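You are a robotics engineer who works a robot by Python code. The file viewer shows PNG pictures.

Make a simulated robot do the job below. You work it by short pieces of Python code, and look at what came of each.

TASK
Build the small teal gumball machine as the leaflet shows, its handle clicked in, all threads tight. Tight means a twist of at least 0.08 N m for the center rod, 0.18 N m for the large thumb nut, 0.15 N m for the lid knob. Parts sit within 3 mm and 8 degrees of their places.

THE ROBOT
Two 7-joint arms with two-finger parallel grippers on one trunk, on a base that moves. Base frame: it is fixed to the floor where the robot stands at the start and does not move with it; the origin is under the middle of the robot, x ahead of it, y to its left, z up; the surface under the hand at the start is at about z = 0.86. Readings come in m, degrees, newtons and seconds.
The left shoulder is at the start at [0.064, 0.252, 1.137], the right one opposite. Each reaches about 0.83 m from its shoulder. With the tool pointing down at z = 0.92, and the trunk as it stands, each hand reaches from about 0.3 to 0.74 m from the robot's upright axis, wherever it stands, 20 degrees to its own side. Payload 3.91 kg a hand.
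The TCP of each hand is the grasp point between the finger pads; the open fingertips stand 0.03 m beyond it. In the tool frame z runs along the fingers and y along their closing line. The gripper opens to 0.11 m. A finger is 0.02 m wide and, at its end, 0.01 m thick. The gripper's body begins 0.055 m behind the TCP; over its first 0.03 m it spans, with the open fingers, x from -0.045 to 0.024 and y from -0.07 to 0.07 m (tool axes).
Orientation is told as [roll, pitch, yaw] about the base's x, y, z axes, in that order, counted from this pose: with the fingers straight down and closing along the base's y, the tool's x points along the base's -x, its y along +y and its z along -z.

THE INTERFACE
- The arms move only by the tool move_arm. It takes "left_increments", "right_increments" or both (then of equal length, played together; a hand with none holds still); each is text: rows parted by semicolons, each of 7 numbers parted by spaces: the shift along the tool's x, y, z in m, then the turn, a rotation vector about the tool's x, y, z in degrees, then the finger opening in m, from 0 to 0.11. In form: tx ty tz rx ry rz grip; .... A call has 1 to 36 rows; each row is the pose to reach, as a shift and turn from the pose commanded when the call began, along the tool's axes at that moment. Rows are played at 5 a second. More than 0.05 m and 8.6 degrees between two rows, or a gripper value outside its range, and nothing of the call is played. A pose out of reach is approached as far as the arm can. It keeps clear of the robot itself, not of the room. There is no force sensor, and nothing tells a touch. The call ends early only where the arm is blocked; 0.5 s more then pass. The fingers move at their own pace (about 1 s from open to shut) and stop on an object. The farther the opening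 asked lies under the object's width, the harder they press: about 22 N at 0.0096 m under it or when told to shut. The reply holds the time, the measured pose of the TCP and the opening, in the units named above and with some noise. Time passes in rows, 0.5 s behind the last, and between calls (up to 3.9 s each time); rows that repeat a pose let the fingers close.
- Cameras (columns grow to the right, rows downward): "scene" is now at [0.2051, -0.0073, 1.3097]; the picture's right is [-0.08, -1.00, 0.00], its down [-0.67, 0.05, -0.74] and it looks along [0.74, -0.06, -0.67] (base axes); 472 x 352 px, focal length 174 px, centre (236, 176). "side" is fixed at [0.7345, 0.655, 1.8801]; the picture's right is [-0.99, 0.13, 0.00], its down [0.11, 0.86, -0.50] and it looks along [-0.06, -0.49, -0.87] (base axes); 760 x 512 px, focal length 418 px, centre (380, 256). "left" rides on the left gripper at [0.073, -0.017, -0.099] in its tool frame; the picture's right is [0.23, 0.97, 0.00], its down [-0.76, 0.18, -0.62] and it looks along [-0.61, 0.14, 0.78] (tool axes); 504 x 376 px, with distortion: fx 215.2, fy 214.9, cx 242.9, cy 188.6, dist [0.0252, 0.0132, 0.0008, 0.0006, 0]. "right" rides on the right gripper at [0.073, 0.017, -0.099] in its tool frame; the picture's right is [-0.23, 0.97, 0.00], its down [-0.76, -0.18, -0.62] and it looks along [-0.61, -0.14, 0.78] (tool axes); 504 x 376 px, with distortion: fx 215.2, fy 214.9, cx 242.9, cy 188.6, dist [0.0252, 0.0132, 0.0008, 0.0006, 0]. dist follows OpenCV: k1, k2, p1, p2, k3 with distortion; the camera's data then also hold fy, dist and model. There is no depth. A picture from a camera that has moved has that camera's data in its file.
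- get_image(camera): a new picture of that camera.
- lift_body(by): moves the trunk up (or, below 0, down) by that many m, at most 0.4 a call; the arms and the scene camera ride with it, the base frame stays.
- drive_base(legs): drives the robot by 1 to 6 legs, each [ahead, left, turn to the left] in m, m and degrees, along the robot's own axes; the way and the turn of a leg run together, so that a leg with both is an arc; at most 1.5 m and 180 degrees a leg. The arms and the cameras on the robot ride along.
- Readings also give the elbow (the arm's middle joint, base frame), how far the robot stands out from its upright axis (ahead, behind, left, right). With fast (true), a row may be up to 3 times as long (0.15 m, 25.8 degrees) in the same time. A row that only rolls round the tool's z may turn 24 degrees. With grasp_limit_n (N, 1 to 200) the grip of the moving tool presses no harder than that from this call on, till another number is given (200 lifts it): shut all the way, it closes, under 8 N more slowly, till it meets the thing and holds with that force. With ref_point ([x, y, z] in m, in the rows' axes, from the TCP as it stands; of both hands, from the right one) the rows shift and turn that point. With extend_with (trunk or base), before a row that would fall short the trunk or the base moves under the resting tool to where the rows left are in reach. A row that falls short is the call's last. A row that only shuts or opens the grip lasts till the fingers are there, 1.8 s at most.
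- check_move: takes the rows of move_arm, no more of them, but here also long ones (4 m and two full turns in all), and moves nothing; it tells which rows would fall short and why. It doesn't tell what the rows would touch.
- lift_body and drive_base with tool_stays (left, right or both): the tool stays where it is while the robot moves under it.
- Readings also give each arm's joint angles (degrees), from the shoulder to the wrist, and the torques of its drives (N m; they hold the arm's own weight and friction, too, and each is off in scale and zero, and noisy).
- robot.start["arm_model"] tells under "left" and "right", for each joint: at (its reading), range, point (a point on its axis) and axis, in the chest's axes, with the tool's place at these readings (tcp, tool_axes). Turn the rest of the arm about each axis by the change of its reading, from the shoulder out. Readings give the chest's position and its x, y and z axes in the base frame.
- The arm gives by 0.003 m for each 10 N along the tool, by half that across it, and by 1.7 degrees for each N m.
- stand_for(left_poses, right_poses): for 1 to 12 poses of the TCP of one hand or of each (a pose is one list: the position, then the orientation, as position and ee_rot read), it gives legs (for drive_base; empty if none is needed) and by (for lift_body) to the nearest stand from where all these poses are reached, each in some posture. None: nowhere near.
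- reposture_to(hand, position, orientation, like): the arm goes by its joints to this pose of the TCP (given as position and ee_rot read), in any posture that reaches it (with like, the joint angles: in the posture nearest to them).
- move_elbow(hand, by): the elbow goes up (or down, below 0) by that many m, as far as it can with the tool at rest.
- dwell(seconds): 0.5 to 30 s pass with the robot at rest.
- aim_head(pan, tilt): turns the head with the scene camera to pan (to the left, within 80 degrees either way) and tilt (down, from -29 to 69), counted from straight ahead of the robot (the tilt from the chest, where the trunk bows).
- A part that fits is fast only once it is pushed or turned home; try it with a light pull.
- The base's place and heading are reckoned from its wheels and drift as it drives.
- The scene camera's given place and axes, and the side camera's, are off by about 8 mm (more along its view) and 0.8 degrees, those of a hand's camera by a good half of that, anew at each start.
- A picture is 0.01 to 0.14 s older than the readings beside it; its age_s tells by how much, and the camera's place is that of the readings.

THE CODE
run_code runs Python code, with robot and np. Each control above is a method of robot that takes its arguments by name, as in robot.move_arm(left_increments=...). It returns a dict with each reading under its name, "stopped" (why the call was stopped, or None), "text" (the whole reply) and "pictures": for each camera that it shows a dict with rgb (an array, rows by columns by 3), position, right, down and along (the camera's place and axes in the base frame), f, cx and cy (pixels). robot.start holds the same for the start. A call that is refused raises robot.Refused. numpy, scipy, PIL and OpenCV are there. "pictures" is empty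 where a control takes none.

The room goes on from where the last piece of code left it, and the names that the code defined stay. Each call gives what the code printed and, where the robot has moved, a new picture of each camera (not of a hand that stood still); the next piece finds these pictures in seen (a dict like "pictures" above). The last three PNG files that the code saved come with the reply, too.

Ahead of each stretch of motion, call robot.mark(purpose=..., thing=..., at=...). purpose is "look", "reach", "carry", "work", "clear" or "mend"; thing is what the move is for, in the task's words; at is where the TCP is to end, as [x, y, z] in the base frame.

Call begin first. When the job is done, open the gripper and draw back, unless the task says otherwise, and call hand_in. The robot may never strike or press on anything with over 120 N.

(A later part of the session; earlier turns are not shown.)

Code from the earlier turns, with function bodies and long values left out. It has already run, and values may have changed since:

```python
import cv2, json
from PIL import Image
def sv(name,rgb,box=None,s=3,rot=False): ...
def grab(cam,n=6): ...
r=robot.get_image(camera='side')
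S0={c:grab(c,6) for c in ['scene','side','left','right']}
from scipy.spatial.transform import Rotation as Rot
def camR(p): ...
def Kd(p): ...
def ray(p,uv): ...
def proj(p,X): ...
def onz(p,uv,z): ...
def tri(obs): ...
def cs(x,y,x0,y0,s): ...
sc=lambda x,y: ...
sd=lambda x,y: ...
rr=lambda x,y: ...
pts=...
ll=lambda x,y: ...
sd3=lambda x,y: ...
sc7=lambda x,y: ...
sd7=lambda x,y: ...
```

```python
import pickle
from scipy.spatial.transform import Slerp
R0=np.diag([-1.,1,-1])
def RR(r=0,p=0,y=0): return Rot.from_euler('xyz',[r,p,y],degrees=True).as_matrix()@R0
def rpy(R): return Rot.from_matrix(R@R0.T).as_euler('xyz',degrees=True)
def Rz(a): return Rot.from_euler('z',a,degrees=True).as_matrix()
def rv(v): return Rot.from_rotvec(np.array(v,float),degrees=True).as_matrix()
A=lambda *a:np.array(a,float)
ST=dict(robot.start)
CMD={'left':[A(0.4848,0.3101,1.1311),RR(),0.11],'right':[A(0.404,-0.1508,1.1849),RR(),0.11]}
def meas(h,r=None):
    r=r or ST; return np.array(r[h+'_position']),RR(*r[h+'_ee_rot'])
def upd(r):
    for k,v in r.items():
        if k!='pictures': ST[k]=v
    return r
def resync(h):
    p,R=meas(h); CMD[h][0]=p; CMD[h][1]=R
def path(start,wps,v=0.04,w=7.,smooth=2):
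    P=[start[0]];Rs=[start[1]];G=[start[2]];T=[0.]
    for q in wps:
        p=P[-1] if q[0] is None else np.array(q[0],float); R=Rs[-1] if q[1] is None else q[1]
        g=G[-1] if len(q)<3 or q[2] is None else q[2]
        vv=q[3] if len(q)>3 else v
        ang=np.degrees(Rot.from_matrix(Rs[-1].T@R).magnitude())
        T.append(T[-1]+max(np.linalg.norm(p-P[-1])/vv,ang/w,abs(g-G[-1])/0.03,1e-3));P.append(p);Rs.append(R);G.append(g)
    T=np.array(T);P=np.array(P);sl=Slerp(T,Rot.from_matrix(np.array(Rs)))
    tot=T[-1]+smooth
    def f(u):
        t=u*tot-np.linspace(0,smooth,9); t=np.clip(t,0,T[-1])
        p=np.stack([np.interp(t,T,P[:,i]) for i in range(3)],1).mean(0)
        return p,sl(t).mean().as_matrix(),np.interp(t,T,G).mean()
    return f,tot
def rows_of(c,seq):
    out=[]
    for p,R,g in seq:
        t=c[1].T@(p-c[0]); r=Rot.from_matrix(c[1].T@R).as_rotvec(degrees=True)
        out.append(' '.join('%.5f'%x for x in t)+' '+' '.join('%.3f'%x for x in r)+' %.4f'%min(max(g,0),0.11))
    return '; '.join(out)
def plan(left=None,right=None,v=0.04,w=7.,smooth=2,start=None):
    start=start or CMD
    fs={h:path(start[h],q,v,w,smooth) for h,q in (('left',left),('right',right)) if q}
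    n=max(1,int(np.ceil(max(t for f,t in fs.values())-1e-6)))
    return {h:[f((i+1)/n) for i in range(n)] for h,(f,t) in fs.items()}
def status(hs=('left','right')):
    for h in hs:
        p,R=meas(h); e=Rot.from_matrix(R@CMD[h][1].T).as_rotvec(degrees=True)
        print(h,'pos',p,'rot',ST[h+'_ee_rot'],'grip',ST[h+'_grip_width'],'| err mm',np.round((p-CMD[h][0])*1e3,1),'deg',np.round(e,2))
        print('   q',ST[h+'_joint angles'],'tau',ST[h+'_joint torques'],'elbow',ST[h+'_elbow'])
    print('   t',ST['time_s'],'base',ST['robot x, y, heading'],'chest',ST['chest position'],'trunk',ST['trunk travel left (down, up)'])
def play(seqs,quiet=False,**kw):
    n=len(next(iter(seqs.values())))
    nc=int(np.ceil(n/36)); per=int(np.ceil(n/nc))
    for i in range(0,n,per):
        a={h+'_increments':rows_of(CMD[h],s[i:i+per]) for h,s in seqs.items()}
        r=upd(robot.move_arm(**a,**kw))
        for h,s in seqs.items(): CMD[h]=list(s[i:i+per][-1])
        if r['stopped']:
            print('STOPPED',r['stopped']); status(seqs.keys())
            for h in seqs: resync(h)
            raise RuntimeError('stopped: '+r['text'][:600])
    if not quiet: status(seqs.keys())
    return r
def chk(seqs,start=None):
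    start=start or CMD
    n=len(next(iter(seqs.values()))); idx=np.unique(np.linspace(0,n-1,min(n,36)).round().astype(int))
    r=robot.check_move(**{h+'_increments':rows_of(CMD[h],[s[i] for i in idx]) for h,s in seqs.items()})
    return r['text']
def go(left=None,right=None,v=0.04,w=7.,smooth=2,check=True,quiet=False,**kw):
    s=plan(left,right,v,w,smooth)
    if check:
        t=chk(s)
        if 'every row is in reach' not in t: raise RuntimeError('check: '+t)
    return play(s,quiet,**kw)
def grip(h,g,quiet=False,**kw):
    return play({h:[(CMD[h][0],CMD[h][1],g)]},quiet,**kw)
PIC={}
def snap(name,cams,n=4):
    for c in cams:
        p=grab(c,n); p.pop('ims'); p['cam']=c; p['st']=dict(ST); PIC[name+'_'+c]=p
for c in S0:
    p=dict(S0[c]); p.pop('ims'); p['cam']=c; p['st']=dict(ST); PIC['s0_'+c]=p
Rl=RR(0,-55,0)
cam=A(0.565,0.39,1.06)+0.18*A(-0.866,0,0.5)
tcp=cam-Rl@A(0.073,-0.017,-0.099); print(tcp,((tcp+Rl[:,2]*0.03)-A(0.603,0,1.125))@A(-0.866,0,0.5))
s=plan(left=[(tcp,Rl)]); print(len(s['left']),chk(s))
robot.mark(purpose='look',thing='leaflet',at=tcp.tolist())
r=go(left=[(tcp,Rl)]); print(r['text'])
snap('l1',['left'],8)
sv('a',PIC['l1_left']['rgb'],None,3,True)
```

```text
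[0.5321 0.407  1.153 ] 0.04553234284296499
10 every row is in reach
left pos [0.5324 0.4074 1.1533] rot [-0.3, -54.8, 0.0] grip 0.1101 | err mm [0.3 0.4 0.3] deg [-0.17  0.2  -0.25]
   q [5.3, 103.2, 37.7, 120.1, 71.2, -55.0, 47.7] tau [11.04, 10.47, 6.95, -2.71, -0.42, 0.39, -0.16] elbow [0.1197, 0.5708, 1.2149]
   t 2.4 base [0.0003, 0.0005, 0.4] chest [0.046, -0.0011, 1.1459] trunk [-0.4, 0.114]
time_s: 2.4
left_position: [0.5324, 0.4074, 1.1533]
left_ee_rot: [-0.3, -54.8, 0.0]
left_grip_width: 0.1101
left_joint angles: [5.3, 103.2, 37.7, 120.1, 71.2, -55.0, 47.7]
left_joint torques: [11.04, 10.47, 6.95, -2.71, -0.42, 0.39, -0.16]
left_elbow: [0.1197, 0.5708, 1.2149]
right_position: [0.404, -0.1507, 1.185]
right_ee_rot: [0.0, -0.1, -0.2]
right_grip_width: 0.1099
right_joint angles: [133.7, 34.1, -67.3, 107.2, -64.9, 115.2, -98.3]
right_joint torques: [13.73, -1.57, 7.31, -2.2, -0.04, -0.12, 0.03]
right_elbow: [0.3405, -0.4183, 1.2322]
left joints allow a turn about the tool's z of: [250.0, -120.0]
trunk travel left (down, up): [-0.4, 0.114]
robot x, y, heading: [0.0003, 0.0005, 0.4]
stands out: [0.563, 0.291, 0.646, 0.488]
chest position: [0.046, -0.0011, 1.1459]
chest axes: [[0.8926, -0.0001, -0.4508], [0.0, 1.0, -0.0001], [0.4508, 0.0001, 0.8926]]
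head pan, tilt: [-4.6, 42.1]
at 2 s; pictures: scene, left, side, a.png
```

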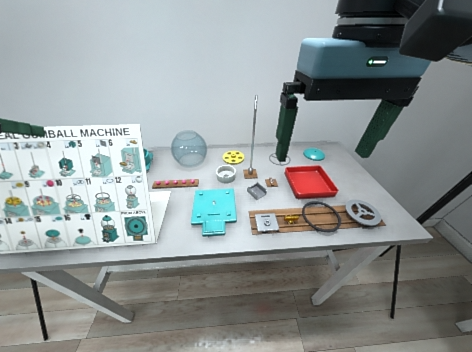

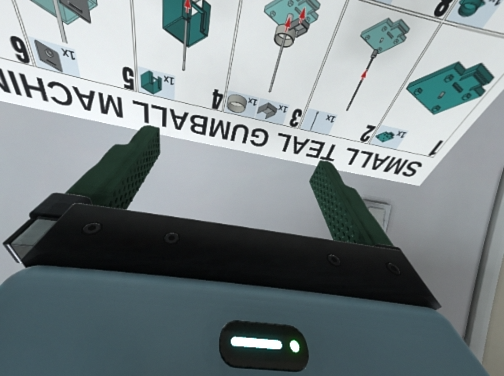

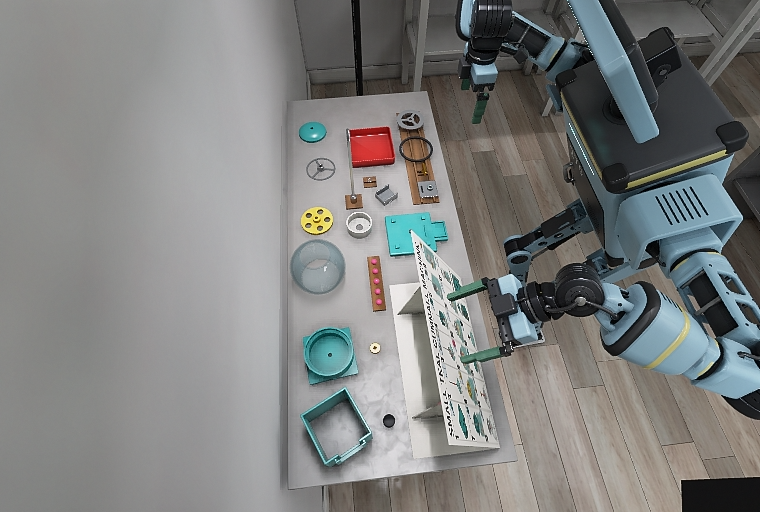

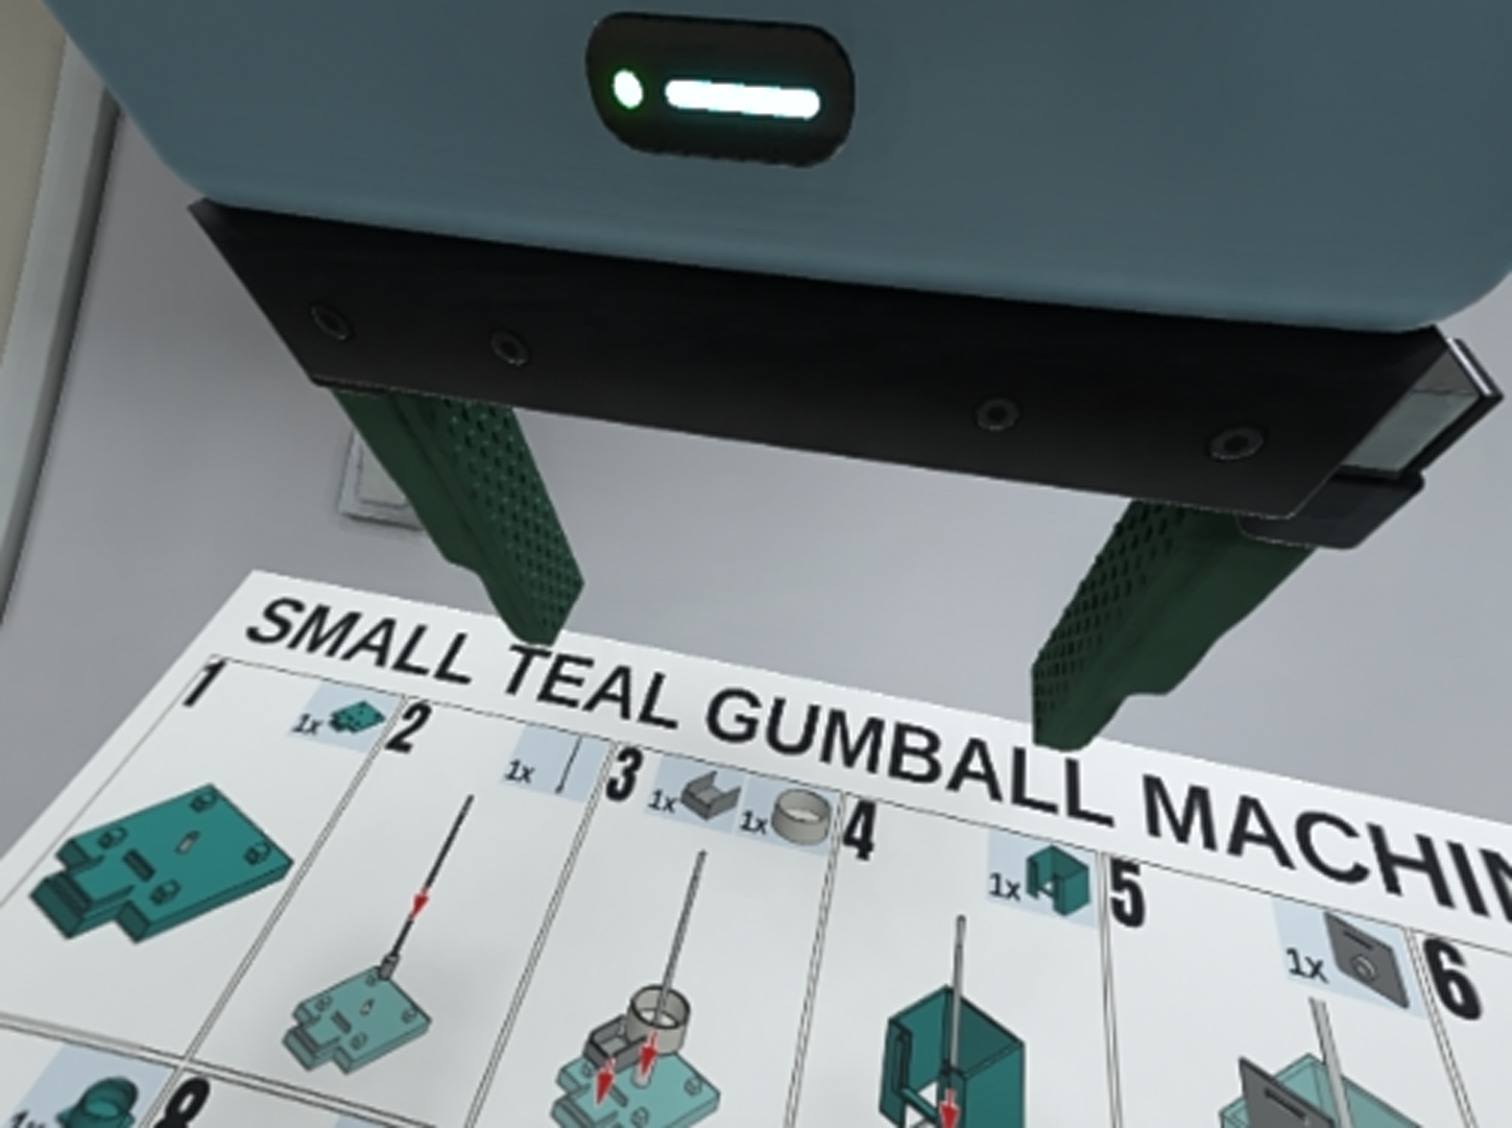

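```python
tcp=CMD['left'][0]-0.062*A(0.5,0,0.866)+A(0,-0.075,0)
robot.mark(purpose='look',thing='leaflet',at=tcp.tolist())
r=go(left=[(tcp,Rl)])
snap('l2',['left'],10)
def rect(p,s=3500,box=(0,0.42,0,0.3)):
    O=A(0.603,0.60,1.125);ex=A(0,-1,0);ey=-A(0.5,0,0.866)
    u,v=np.meshgrid(np.arange(box[0],box[1],1/s),np.arange(box[2],box[3],1/s))
    X=O+u[...,None]*ex+v[...,None]*ey
    uv=proj(p,X.reshape(-1,3)).reshape(u.shape+(2,)).astype(np.float32)
    return cv2.remap(p['rgb'],uv[...,0],uv[...,1],cv2.INTER_LANCZOS4)
Image.fromarray(rect(PIC['l2_left'],5500,(0.13,0.43,0.02,0.2))).save('a.png')
Image.fromarray(rect(PIC['s0_left'],4000,(0,0.43,0.1,0.32))).save('b.png')
```

```text
left pos [0.5005 0.3326 1.0994] rot [-0.1, -54.9, 0.2] grip 0.1101 | err mm [-0.6  0.6  0.1] deg [-0.06  0.1   0.12]
   q [-0.8, 108.1, 36.4, 134.8, 55.1, -57.1, 72.4] tau [10.77, 8.87, 6.13, -2.83, -0.56, 0.29, -0.2] elbow [0.1435, 0.5639, 1.2302]
   t 3.9 base [0.0003, 0.0005, 0.4] chest [0.0459, -0.0011, 1.1459] trunk [-0.4, 0.114]
at 4 s; pictures: scene, left, side, a.png, b.png
```

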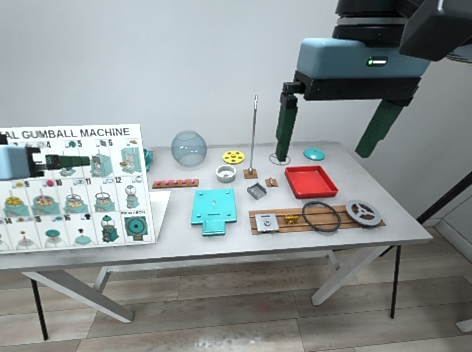

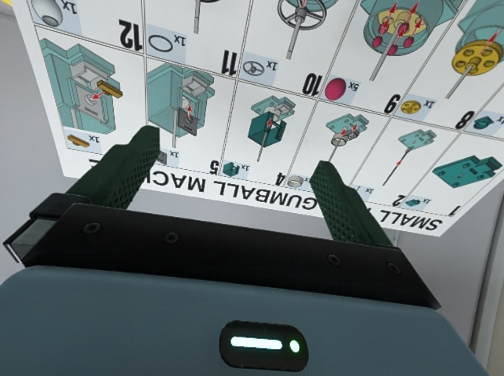

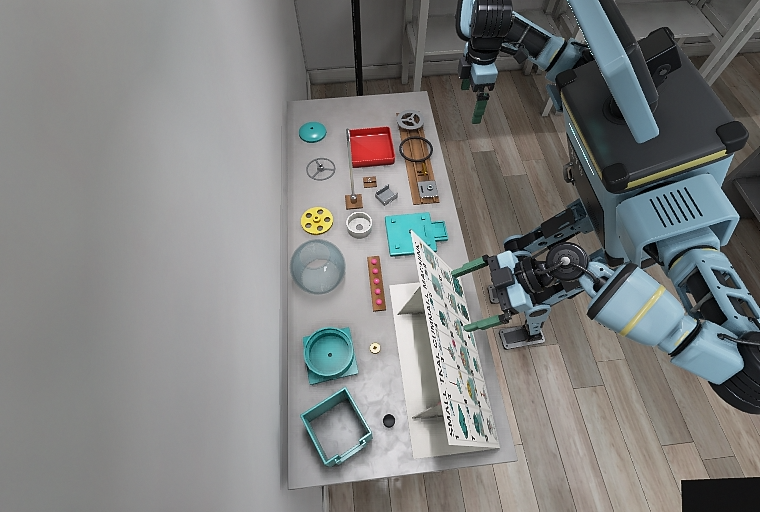

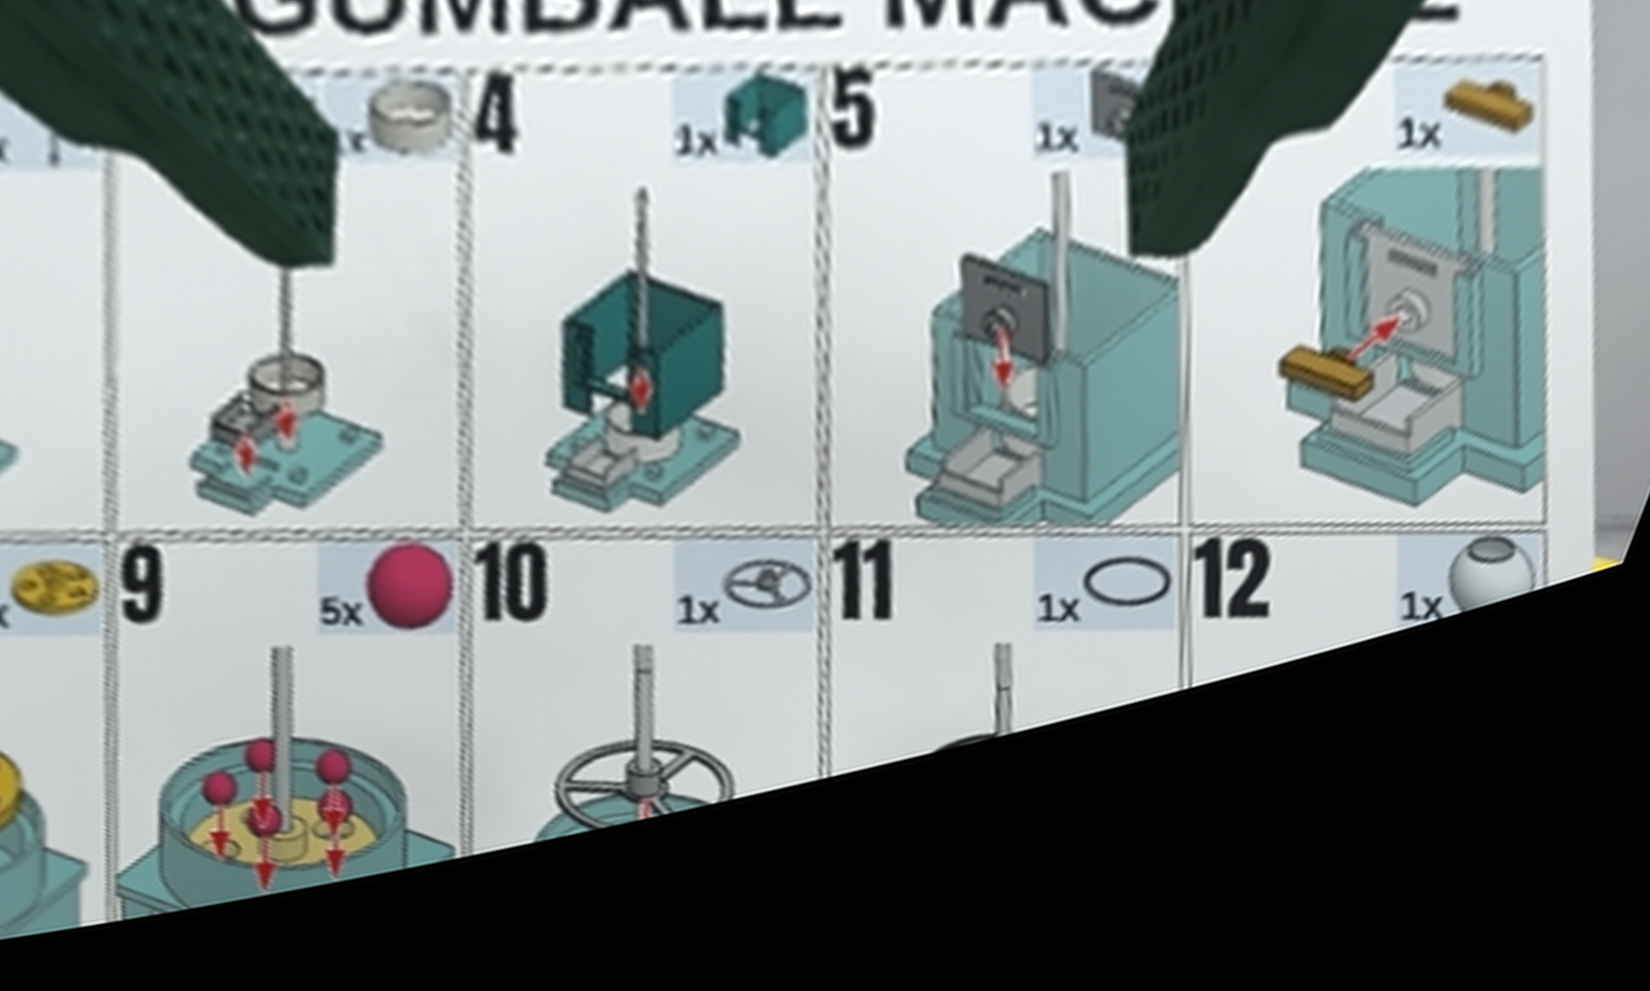

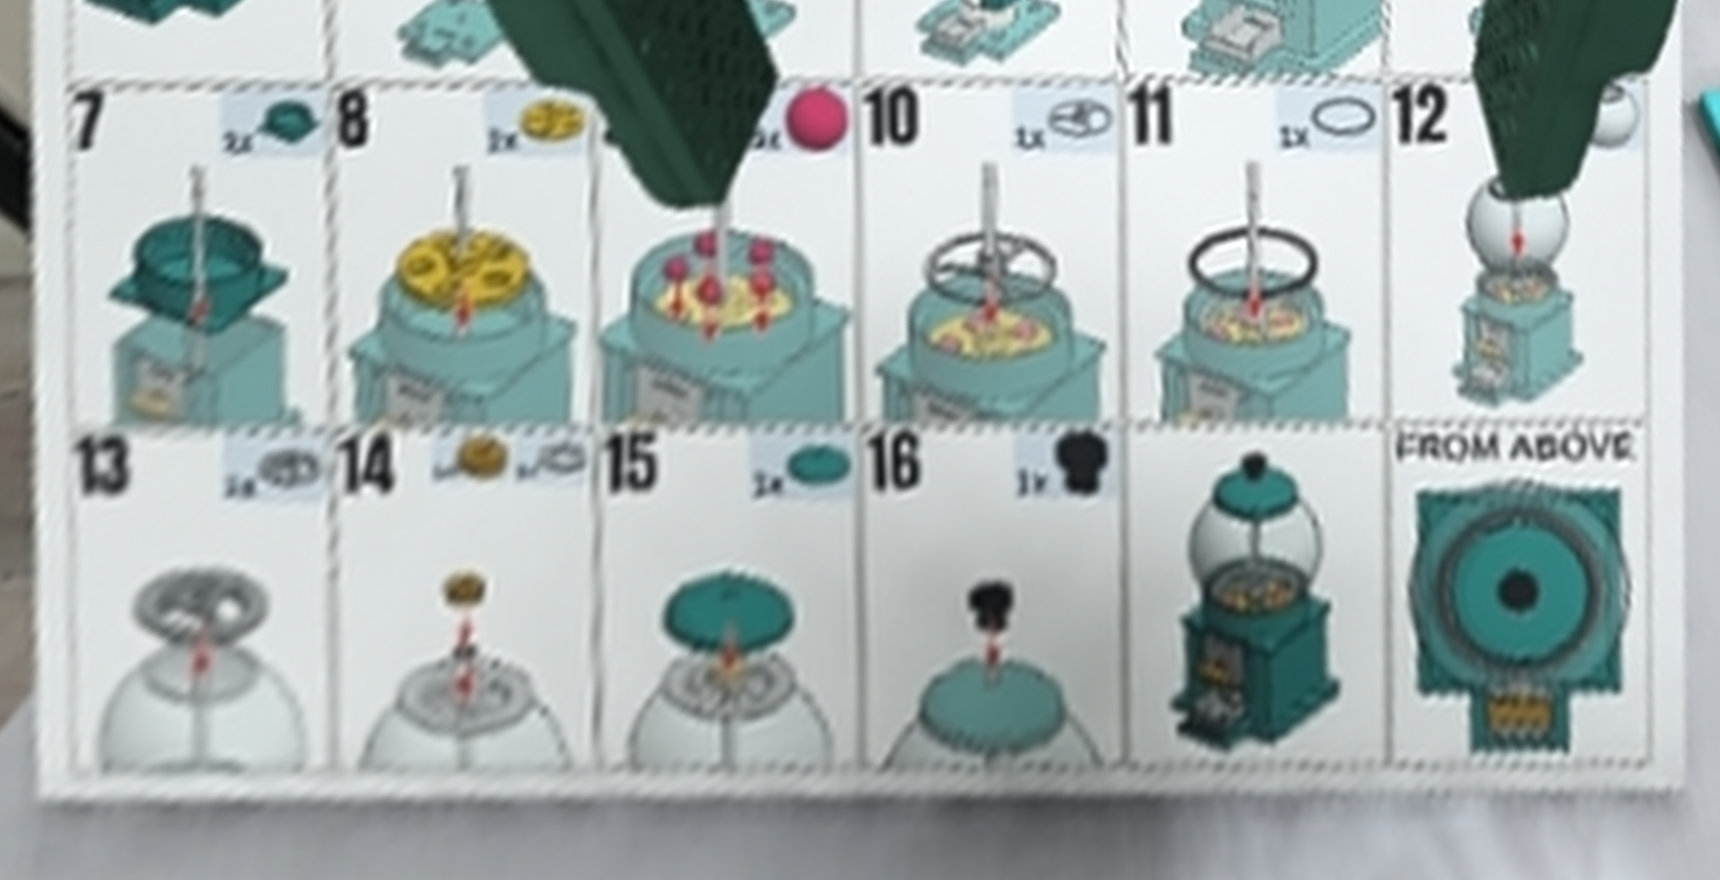

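```python
AM=robot.start['arm_model']
def rodr(a,t):
    K=np.array([[0,-a[2],a[1]],[a[2],0,-a[0]],[-a[1],a[0],0]]); return np.eye(3)+np.sin(t)*K+(1-np.cos(t))*K@K
MM={h:dict(at=np.array(AM[h]['at']),P=np.array(AM[h]['point']),Ax=np.array([np.array(a)/np.linalg.norm(a) for a in AM[h]['axis']]),tcp=np.array(AM[h]['tcp']),T=np.array(AM[h]['tool_axes']).T,rg=np.array(AM[h]['range'])) for h in AM}
def chest(): return np.array(ST['chest position']),np.array(ST['chest axes']).T
def fk(h,q,ch=None):
    m=MM[h]; c,C=ch or chest(); R=C.copy(); t=c.copy(); pts=[];axs=[]
    d=np.radians(np.array(q)-m['at'])
    for i in range(7):
        pts.append(R@m['P'][i]+t); axs.append(R@m['Ax'][i])
        Q=rodr(m['Ax'][i],d[i]); t=t+R@(m['P'][i]-Q@m['P'][i]); R=R@Q
    return R@m['tcp']+t,R@m['T'],np.array(pts),np.array(axs)
for h in AM:
    p,R,pts,ax=fk(h,ST[h+'_joint angles']); print(h,p,rpy(R),ST[h+'_position'],ST[h+'_ee_rot'],pts[3],ST[h+'_elbow'])
def ik(h,p,R,q0,ch=None,marg=3,it=60):
    m=MM[h]; q=np.clip(np.array(q0,float),m['rg'][:,0]+marg,m['rg'][:,1]-marg)
    for k in range(it):
        pp,RR_,pts,ax=fk(h,q,ch)
        e=np.r_[p-pp,0.2*Rot.from_matrix(R@RR_.T).as_rotvec()]
        if np.linalg.norm(e)<3e-4: break
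        J=np.r_[np.cross(ax,pp-pts).T,0.2*ax.T]
        free=np.ones(7)
        for _ in range(3):
            Jf=J*free; dq=np.degrees(Jf.T@np.linalg.solve(Jf@Jf.T+1e-4*np.eye(6),e))
            bad=((q<=m['rg'][:,0]+marg+1e-6)&(dq<0))|((q>=m['rg'][:,1]-marg-1e-6)&(dq>0))
            if not bad.any(): break
            free[bad]=0
        dq*=min(1,25/(np.abs(dq).max()+1e-9))
        q=np.clip(q+dq,m['rg'][:,0]+marg,m['rg'][:,1]-marg)
    return q,np.linalg.norm(e),pts
print(robot.stand_for(right_poses=[[0.713,-0.108,1.16,0,0,0],[0.56,0.03,1.18,0,0,0]],left_poses=[[0.47,0.03,0.89,0,-30,0]]))
print(robot.stand_for(left_poses=[[0.70,0.51,0.89,0,0,0],[0.81,0.52,0.96,0,0,0],[0.81,0.52,1.27,0,-20,0],[0.56,0.03,1.27,0,-20,0]]))
print(robot.stand_for(right_poses=[[0.83,0.12,0.98,0,0,0],[0.56,0.03,1.31,0,0,0]]))
print(robot.stand_for(right_poses=[[0.82,-0.41,0.89,0,0,0],[0.56,0.03,1.2,0,0,0]]))
sv('a',seen['side']['rgb'],(440,0,760,400),3)
```

```text
left [0.5013 0.332  1.0996] [ -0.1626 -54.8485   0.1215] [0.5005, 0.3326, 1.0994] [-0.1, -54.9, 0.2] [0.1409 0.5617 1.2323] [0.1435, 0.5639, 1.2302]
right [ 0.4053 -0.1511  1.1847] [-0.0366  0.0221 -0.0305] [0.4039, -0.1507, 1.185] [0.0, -0.1, -0.1] [ 0.3389 -0.4168  1.2326] [0.3405, -0.4183, 1.2322]
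{'stopped': None, 'text': 'legs: [[0.15, 0.0, 0.0], [0.0, 0.0, 15.0]]\nby: 0.0', 'legs': [[0.15, 0.0, 0.0], [0.0, 0.0, 15.0]], 'by': 0.0, 'pictures': {}}
{'stopped': None, 'text': 'legs: [[0.3, 0.075, 0.0], [0.0, 0.0, -15.0]]\nby: 0.1', 'legs': [[0.3, 0.075, 0.0], [0.0, 0.0, -15.0]], 'by': 0.1, 'pictures': {}}
{'stopped': None, 'text': 'legs: [[0.225, 0.225, 0.0], [0.0, 0.0, 15.0]]\nby: 0.0', 'legs': [[0.225, 0.225, 0.0], [0.0, 0.0, 15.0]], 'by': 0.0, 'pictures': {}}
{'stopped': None, 'text': 'legs: [[0.225, 0.0, 0.0], [0.0, 0.0, 15.0]]\nby: 0.0', 'legs': [[0.225, 0.0, 0.0], [0.0, 0.0, 15.0]], 'by': 0.0, 'pictures': {}}
at 4 s; pictures: scene, side, a.png
```

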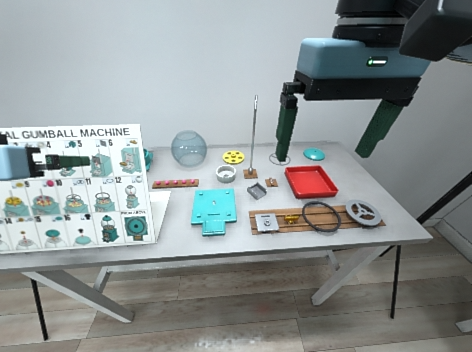

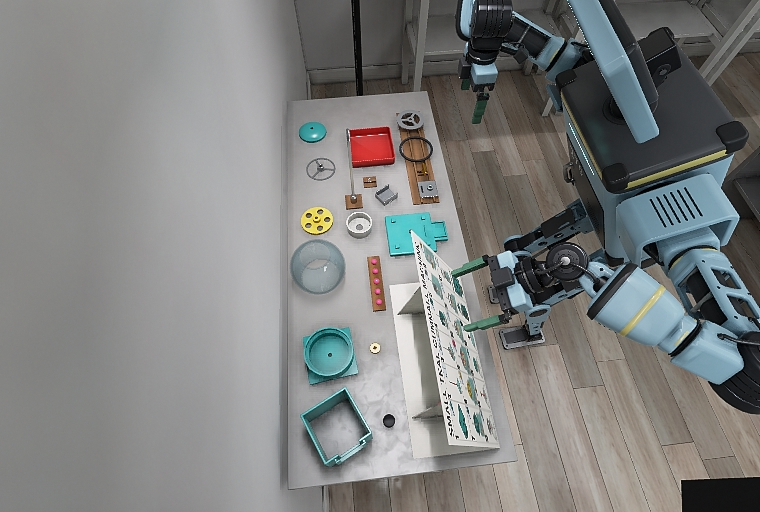

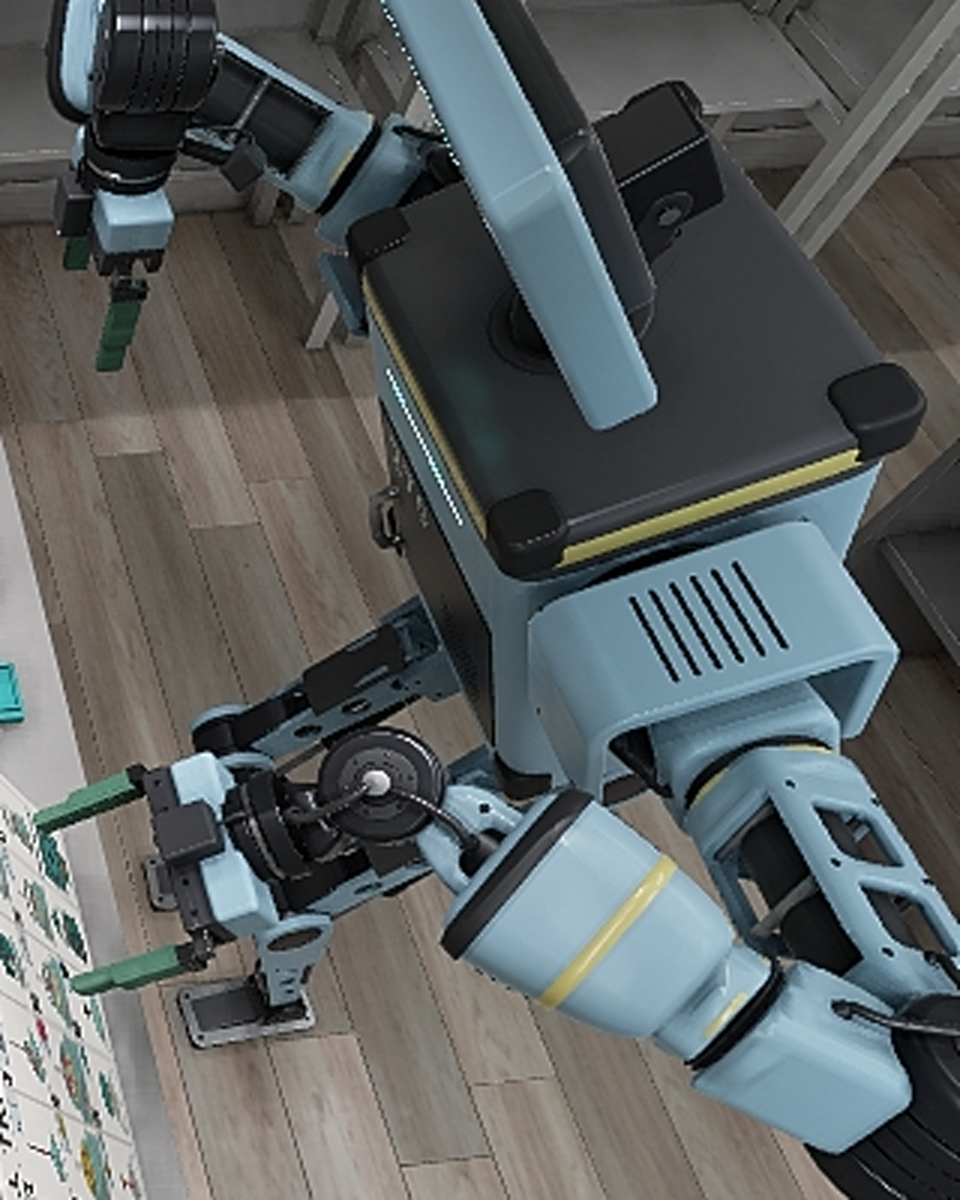

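```python
def boxpts(lo,hi,d=0.008):
    ax=[np.linspace(lo[i],hi[i],max(2,int(np.ceil((hi[i]-lo[i])/d))+1)) for i in range(3)]
    g=np.stack(np.meshgrid(*ax,indexing='ij'),-1).reshape(-1,3)
    m=((np.abs(g-lo)<1e-9)|(np.abs(g-hi)<1e-9)).any(1); return g[m]
def cylpts(c,r,z0,z1,d=0.01):
    a=np.linspace(0,2*np.pi,max(8,int(2*np.pi*r/d)),endpoint=False); z=np.linspace(z0,z1,max(2,int((z1-z0)/d)+1))
    return np.array([[c[0]+r*np.cos(t),c[1]+r*np.sin(t),k] for t in a for k in z])
def sphpts(c,r,n=80):
    i=np.arange(n)+.5; ph=np.arccos(1-2*i/n); th=np.pi*(1+5**.5)*i
    return np.array(c)+r*np.c_[np.cos(th)*np.sin(ph),np.sin(th)*np.sin(ph),np.cos(ph)]
_body=np.r_[boxpts(A(-.024,-.07,-.11),A(.024,.07,-.055),.006),boxpts(A(-.045,-.03,-.11),A(-.024,.03,-.055),.006)]
_wr=np.r_[cylpts((0,0),.04,-.16,-.11),sphpts((0,0,-.19),.055)]
def handparts(h,g):
    f=np.r_[boxpts(A(-.01,g/2,0.0),A(.01,g/2+.010,.03),.004),boxpts(A(-.01,g/2,-.055),A(.01,g/2+.016,0.0),.005)]
    cy=-.017 if h=='left' else .017
    return {'finger':np.r_[f,f*A(1,-1,1)],'body':_body,'wrist':_wr,'cam':np.r_[sphpts((.078,cy,-.105),.028),boxpts(A(.024,cy-.02,-.125),A(.07,cy+.02,-.09))]}
def sdbox(c,R,hs):
    def f(X):
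        q=np.abs((X-c)@R)-hs; return np.linalg.norm(np.maximum(q,0),axis=1)+np.minimum(q.max(1),0)
    return f
def sdcyl(c,r,z0,z1,rin=None):
    def f(X):
        rr_=np.hypot(X[:,0]-c[0],X[:,1]-c[1]); a=rr_-r if rin is None else np.maximum(rr_-r,rin-rr_)
        q=np.c_[a,np.maximum(z0-X[:,2],X[:,2]-z1)]; return np.linalg.norm(np.maximum(q,0),axis=1)+np.minimum(q.max(1),0)
    return f
ZT=0.860
OB={'table':sdbox(A(.665,.015,ZT-.02),np.eye(3),A(.255,.61,.02)),'wall':lambda X:0.93-X[:,0],
'leaflet':sdbox(A(.527,.39,.995),rv([0,30,0]),A(.003,.213,.152)),
'leafstand':sdbox(A(.58,.39,.92),np.eye(3),A(.05,.14,.06)),
'rod':sdcyl((.713,-.108),.004,ZT,1.155),'globe':lambda X:np.linalg.norm(X-A(.829,.12,.915),axis=1)-.07,
'cup':sdcyl((.701,-.014),.037,ZT,.897),'body':sdbox(A(.81,.517,.91),Rz(25),A(.056,.056,.05)),'hopper':sdcyl((.819,.342),.058,ZT,.905),
'tray':sdbox(A(.645,-.32,.875),np.eye(3),A(.075,.075,.017)),'board':sdbox(A(.49,-.27,.872),np.eye(3),A(.045,.2,.016))}
W2O=[np.eye(3),np.zeros(3)]  # odometry frame -> world
def clear(h,seq,skip=(),q0=None,ch=None,arm=True,thr=0.03,extra=None):
    best={}; q=np.array(q0 if q0 is not None else ST[h+'_joint angles'])
    for i,(p,R,g) in enumerate(seq):
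        parts={k:v@R.T+p for k,v in handparts(h,g).items()}
        if extra is not None: parts['load']=extra@R.T+p
        rad={}
        if arm:
            q,e,pts=ik(h,p,R,q,ch)
            if e>2e-3: best[('ik','err')]=(-e,i)
            t=np.linspace(0,1,14)[:,None]
            parts['fore']=pts[3]+t*(pts[5]-pts[3]); parts['upper']=pts[1]+t*(pts[3]-pts[1]); rad={'fore':.055,'upper':.055}
        for k,X in parts.items():
            X=X@W2O[0].T+W2O[1]
            for n,f in OB.items():
                if n in skip: continue
                d=f(X).min()-rad.get(k,0)
                if d<best.get((k,n),(thr,))[0]: best[(k,n)]=(d,i)
    print(h,len(seq),'rows; near:',{k[0]+'-'+k[1]:(round(v[0]*1e3),v[1]) for k,v in sorted(best.items(),key=lambda t:t[1][0])},'q',np.round(q))
    return q
wp=[(A(0.44,0.2,1.07),RR(0,-42,-12)),(A(0.48,0.06,0.985),RR(0,-25,-30),0.09)]
s=plan(left=wp); clear('left',s['left']); print(chk(s))
```

```text
left 10 rows; near: {'ik-err': (-26, 9), 'finger-leaflet': (21, 6)} q [-44. 144.  71. 121.  78. -60.  62.]
left hand would fall short: row 10 (row 10: joint 2 at its end (1 is at the shoulder); short by 0.006 m and 1.0 degrees; another posture of the arm reaches the last pose; with extend_with the robot looks for a place from which the rows are in reach)
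at 4 s; pictures: scene, side
```

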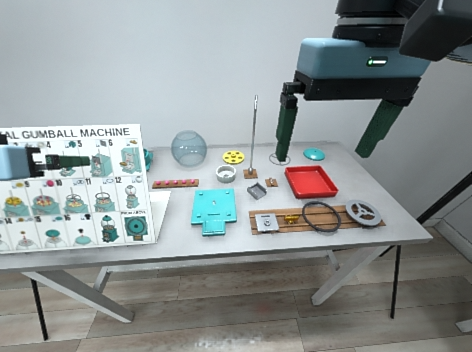

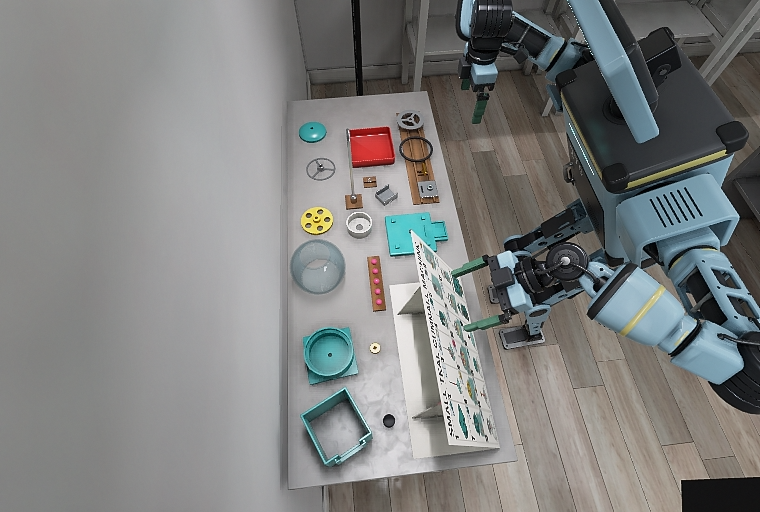

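```python
robot.mark(purpose='reach',thing='center rod',at=[0.404,-0.151,1.285])
r=upd(robot.lift_body(by=0.1,tool_stays='left')); print(r['text'])
resync('right'); status()
s=plan(left=wp); clear('left',s['left']); print(chk(s))
```

```text
time_s: 6.1
left_position: [0.5028, 0.334, 1.0981]
left_ee_rot: [-0.1, -54.9, -0.1]
left_grip_width: 0.1101
left_joint angles: [-37.3, 117.0, 33.2, 126.7, 29.7, -47.1, 92.9]
left_joint torques: [13.57, 5.56, 6.27, -1.29, -0.56, -0.03, -0.17]
left_elbow: [0.1575, 0.5385, 1.3326]
right_position: [0.4055, -0.1499, 1.2836]
right_ee_rot: [-0.1, 0.2, -0.1]
right_grip_width: 0.1099
right_joint angles: [116.4, 31.9, -69.5, 98.7, -71.0, 115.5, -106.4]
right_joint torques: [15.21, -1.22, 7.41, -1.1, -0.08, -0.16, 0.08]
right_elbow: [0.3023, -0.4051, 1.3358]
trunk travel left (down, up): [-0.5, 0.014]
robot x, y, heading: [0.0003, 0.0005, 0.4]
stands out: [0.532, 0.28, 0.62, 0.478]
chest position: [-0.003, -0.0, 1.2481]
chest axes: [[0.981, 0.0, -0.1938], [0.0, 1.0, 0.0], [0.1938, 0.0, 0.981]]
head pan, tilt: [-4.6, 42.1]
left pos [0.5028 0.334  1.0981] rot [-0.1, -54.9, -0.1] grip 0.1101 | err mm [ 1.7  2.  -1.2] deg [-0.06  0.1  -0.18]
   q [-37.3, 117.0, 33.2, 126.7, 29.7, -47.1, 92.9] tau [13.57, 5.56, 6.27, -1.29, -0.56, -0.03, -0.17] elbow [0.1575, 0.5385, 1.3326]
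right pos [ 0.4055 -0.1499  1.2836] rot [-0.1, 0.2, -0.1] grip 0.1099 | err mm [0. 0. 0.] deg [0. 0. 0.]
   q [116.4, 31.9, -69.5, 98.7, -71.0, 115.5, -106.4] tau [15.21, -1.22, 7.41, -1.1, -0.08, -0.16, 0.08] elbow [0.3023, -0.4051, 1.3358]
   t 6.1 base [0.0003, 0.0005, 0.4] chest [-0.003, -0.0, 1.2481] trunk [-0.5, 0.014]
left 10 rows; near: {'ik-err': (-58, 9), 'finger-leaflet': (21, 6)} q [-63. 144.  57. 116.  66. -40.  60.]
left hand would fall short: row 8, 9, 10 (row 8: joint 1, 2 at its end (1 is at the shoulder); short by 0.01 m and 1.0 degrees; another posture of the arm reaches the last pose; with extend_with the robot looks for a place from which the rows are in reach)
at 6 s; pictures: scene, right, side
```

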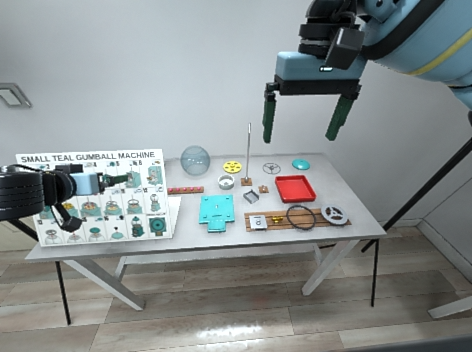

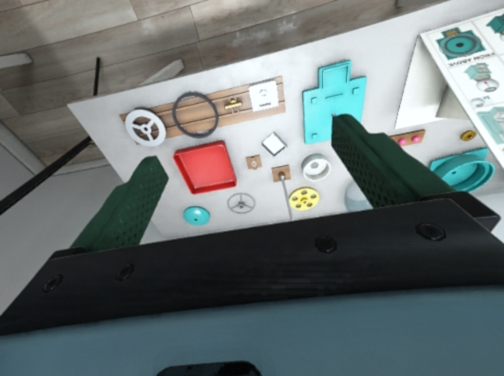

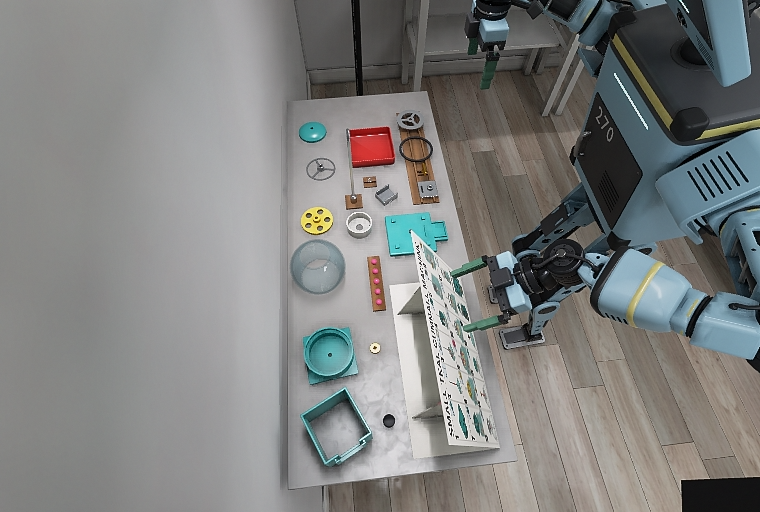

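```python
snap('s1',['scene','right','left'])
resync('left')
rng=np.random.default_rng(0)
def family(h,p,R,ch=None,n=60,marg=4):
    m=MM[h]; out=[]
    for i in range(n):
        q0=rng.uniform(m['rg'][:,0],m['rg'][:,1]); q0[1]=rng.uniform(-10,80)
        q,e,pts=ik(h,p,R,q0,ch,marg)
        if e<1e-3 and not any(np.abs(q-o[0]).max()<10 for o in out): out.append((q,pts))
    return out
def jpath(h,q1,n=25):
    q0=np.array(ST[h+'_joint angles']); return [fk(h,q0+(q1-q0)*t) for t in np.linspace(0,1,n)]
pt,Rt=A(0.33,0.07,0.99),RR(0,-25,-30)
for q,pts in family('left',pt,Rt):
    if q[1]>90: continue
    jp=jpath('left',q); P_=np.array([j[0] for j in jp]); a=P_[0];d=pt-a
    t=np.clip((P_-a)@d/(d@d),0,1); dev=np.linalg.norm(P_-a-t[:,None]*d,axis=1).max()
    print(np.round(q),'elbow',pts[3],'dev %.2f zmin %.2f xmax %.2f'%(dev,P_[:,2].min(),P_[:,0].max()))
    clear('left',[(j[0],j[1],.11) for j in jp],arm=False,thr=.05)
```

```text
[ 137.    7. -143.  137. -136.   39.  -62.] elbow [0.3001 0.2762 1.4195] dev 0.19 zmin 0.98 xmax 0.50
left 25 rows; near: {'finger-leaflet': (40, 0)} q [-37. 117.  33. 127.  30. -47.  93.]
[  59.   31.  -67.  137.   40. -101.   56.] elbow [0.2466 0.3976 1.0504] dev 0.19 zmin 0.94 xmax 0.50
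left 25 rows; near: {'finger-leaflet': (40, 0)} q [-37. 117.  33. 127.  30. -47.  93.]
[  47.   25.  -55.  137. -146.  109. -135.] elbow [0.2127 0.3685 1.0001] dev 0.07 zmin 0.96 xmax 0.50
left 25 rows; near: {'finger-leaflet': (40, 0)} q [-37. 117.  33. 127.  30. -47.  93.]
[  44.   23.  -53.  137.   32. -110.   43.] elbow [0.205  0.3605 0.9905] dev 0.21 zmin 0.92 xmax 0.50
left 25 rows; near: {'finger-leaflet': (40, 0), 'finger-table': (43, 15)} q [-37. 117.  33. 127.  30. -47.  93.]
[ 121.   23. -128.  137. -129.   56.  -83.] elbow [0.3198 0.3587 1.3355] dev 0.12 zmin 0.99 xmax 0.50
left 25 rows; near: {'finger-leaflet': (40, 0)} q [-37. 117.  33. 127.  30. -47.  93.]
[  90.   34.  -97.  137. -130.   81. -105.] elbow [0.3011 0.4157 1.1819] dev 0.07 zmin 0.98 xmax 0.50
left 25 rows; near: {'finger-leaflet': (40, 0)} q [-37. 117.  33. 127.  30. -47.  93.]
[  72.   34.  -80.  137. -135.   92. -115.] elbow [0.2745 0.4134 1.106 ] dev 0.06 zmin 0.98 xmax 0.50
left 25 rows; near: {'finger-leaflet': (40, 0)} q [-37. 117.  33. 127.  30. -47.  93.]
[ 123.   22. -129.  137.   51.  -55.   98.] elbow [0.3194 0.3537 1.3424] dev 0.13 zmin 0.99 xmax 0.50
left 25 rows; near: {'finger-leaflet': (40, 0)} q [-37. 117.  33. 127.  30. -47.  93.]
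[ 130.   15. -136.  137. -131.   46.  -73.] elbow [0.3127 0.3182 1.3842] dev 0.16 zmin 0.99 xmax 0.50
left 25 rows; near: {'finger-leaflet': (40, 0)} q [-37. 117.  33. 127.  30. -47.  93.]
at 6 s; pictures: none, as the robot has not moved
```

```python
pt,Rt=A(0.335,0.06,0.98),RR(0,-25,-30)
q,e,pts=ik('left',pt,Rt,[100,31,-106,135,50,-74,82]); print(q,e,pts[3])
jp=jpath('left',q); P_=np.array([j[0] for j in jp]); print(P_[::3]); clear('left',[(j[0],j[1],.11) for j in jp],arm=False,thr=.08)
robot.mark(purpose='reach',thing='base plate',at=[0.485,0.06,0.98])
r=upd(robot.reposture_to(hand='left',position=pt.tolist(),orientation=[0,-25,-30],like=q.tolist())); print(r['stopped'])
CMD['left'][:2]=[pt,Rt]; status()
snap('s2',['left'])
sv('a',PIC['s2_left']['rgb'],None,2,True)
```

```text
[  98.5003   30.5763 -107.207   134.1421   49.9306  -73.3929   81.6735] 1.3668721283587651e-06 [0.317  0.3965 1.2212]
[[0.5014 0.3332 1.0975]
 [0.468  0.4236 1.0869]
 [0.4334 0.4538 1.0497]
 [0.4164 0.4211 1.0042]
 [0.4149 0.3392 0.974 ]
 [0.4115 0.2338 0.9689]
 [0.3914 0.1357 0.9789]
 [0.3586 0.0723 0.9851]
 [0.335  0.06   0.98  ]]
left 25 rows; near: {'finger-leaflet': (40, 0), 'finger-table': (52, 14), 'finger-leafstand': (63, 10)} q [-37. 117.  33. 127.  30. -47.  93.]
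None
left pos [0.3349 0.0606 0.9787] rot [-0.2, -25.1, -30.0] grip 0.1101 | err mm [-0.1  0.6 -1.3] deg [-0.21  0.   -0.08]
   q [94.3, 31.5, -104.3, 133.8, 48.8, -75.2, 79.4] tau [15.93, -0.99, 5.88, 1.27, -0.31, 0.06, -0.17] elbow [0.3094, 0.4042, 1.207]
right pos [ 0.4051 -0.1496  1.2846] rot [0.0, 0.1, -0.1] grip 0.1099 | err mm [-0.4  0.3  1. ] deg [ 0.1 -0.1 -0. ]
   q [116.0, 32.0, -70.1, 98.7, -71.1, 115.0, -106.7] tau [15.18, -0.55, 7.88, -1.45, -0.04, -0.15, 0.09] elbow [0.2996, -0.4064, 1.3356]
   t 11.8 base [0.0003, 0.0005, 0.4] chest [-0.0039, -0.0, 1.2521] trunk [-0.5, 0.014]
at 12 s; pictures: scene, left, side, a.png
```

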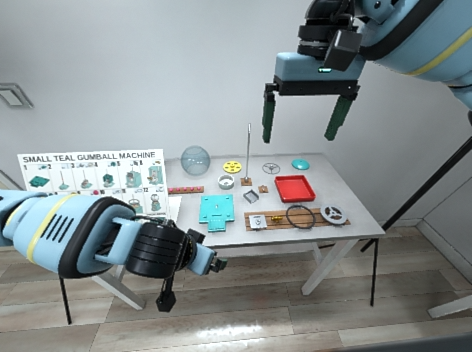

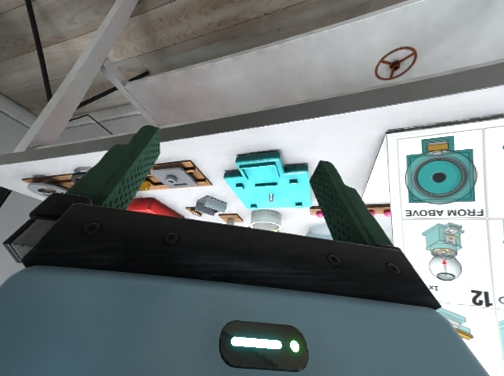

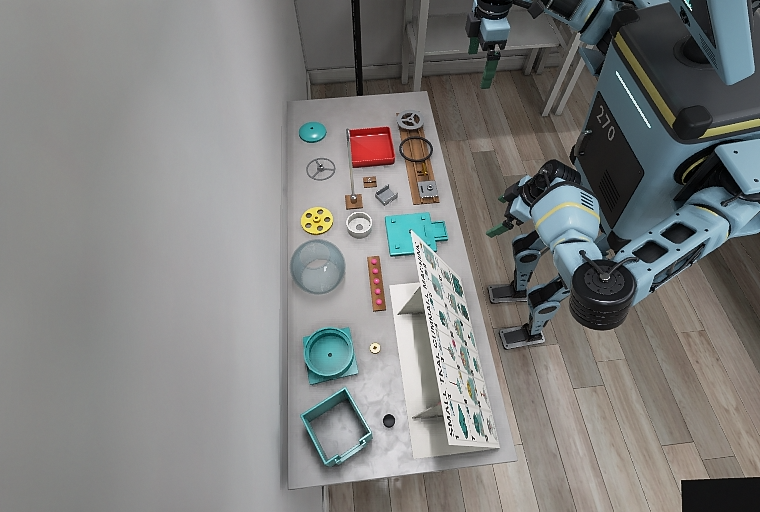

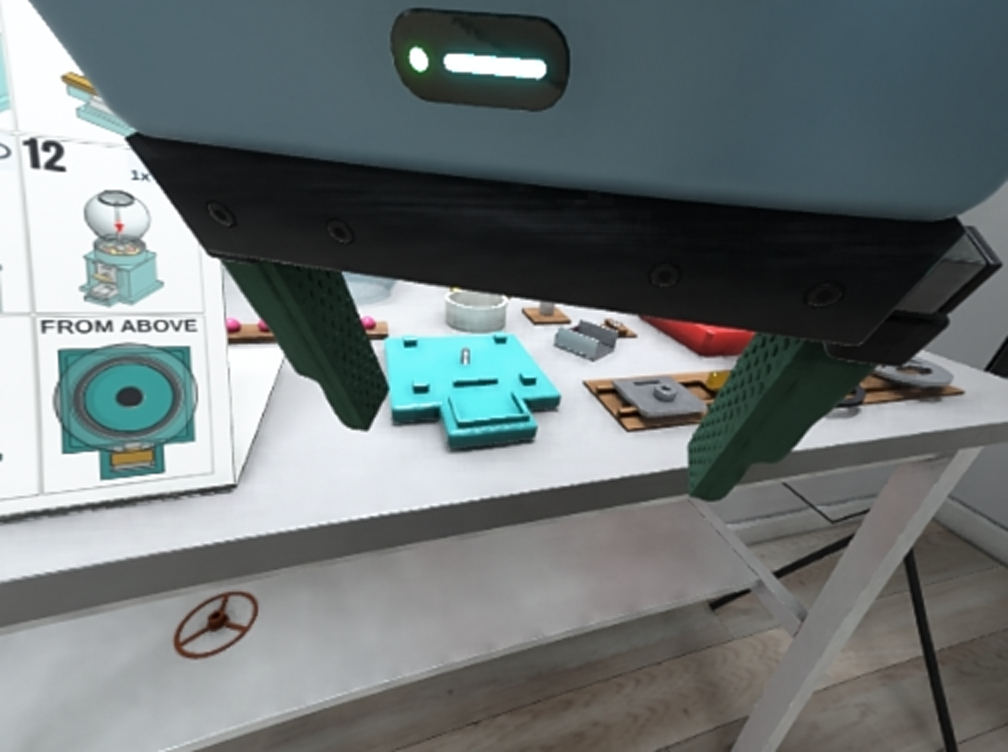

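```python
snap('s2',['scene'])
def drive(legs,stay=None):
    b0=np.array(ST['robot x, y, heading'])
    r=upd(robot.drive_base(legs=legs,**({'tool_stays':stay} if stay else {}))); print('drive',r['stopped'])
    for h in CMD: resync(h)
    status(); return r
robot.mark(purpose='reach',thing='center rod',at=[0.555,-0.15,1.285])
drive([[0.15,0,0]])
snap('a0',['scene','left','right'])
sv('a',PIC['a0_left']['rgb'],(60,0,504,260),3,True)
sv('b',PIC['a0_right']['rgb'],(60,0,504,260),3,True)
sv('c',PIC['a0_scene']['rgb'],(60,120,420,320),4)
```

```text
drive None
left pos [0.4823 0.062  0.9805] rot [-0.2, -25.2, -29.9] grip 0.1101 | err mm [0. 0. 0.] deg [0. 0. 0.]
   q [94.3, 31.5, -104.3, 133.8, 48.8, -75.2, 79.4] tau [15.38, -0.79, 5.59, 1.41, -0.48, 0.07, -0.14] elbow [0.4583, 0.4018, 1.2076]
right pos [ 0.553  -0.1482  1.2839] rot [0.1, 0.0, 0.0] grip 0.1099 | err mm [0. 0. 0.] deg [0. 0. 0.]
   q [116.0, 32.0, -70.1, 98.7, -71.1, 115.0, -106.7] tau [14.65, -0.77, 7.56, -1.31, -0.07, -0.2, 0.03] elbow [0.4487, -0.4034, 1.3376]
   t 13.7 base [0.1513, -0.0001, 0.0] chest [0.142, 0.0007, 1.2505] trunk [-0.5, 0.014]
at 14 s; pictures: scene, right, left, side, a.png, b.png, c.png
```

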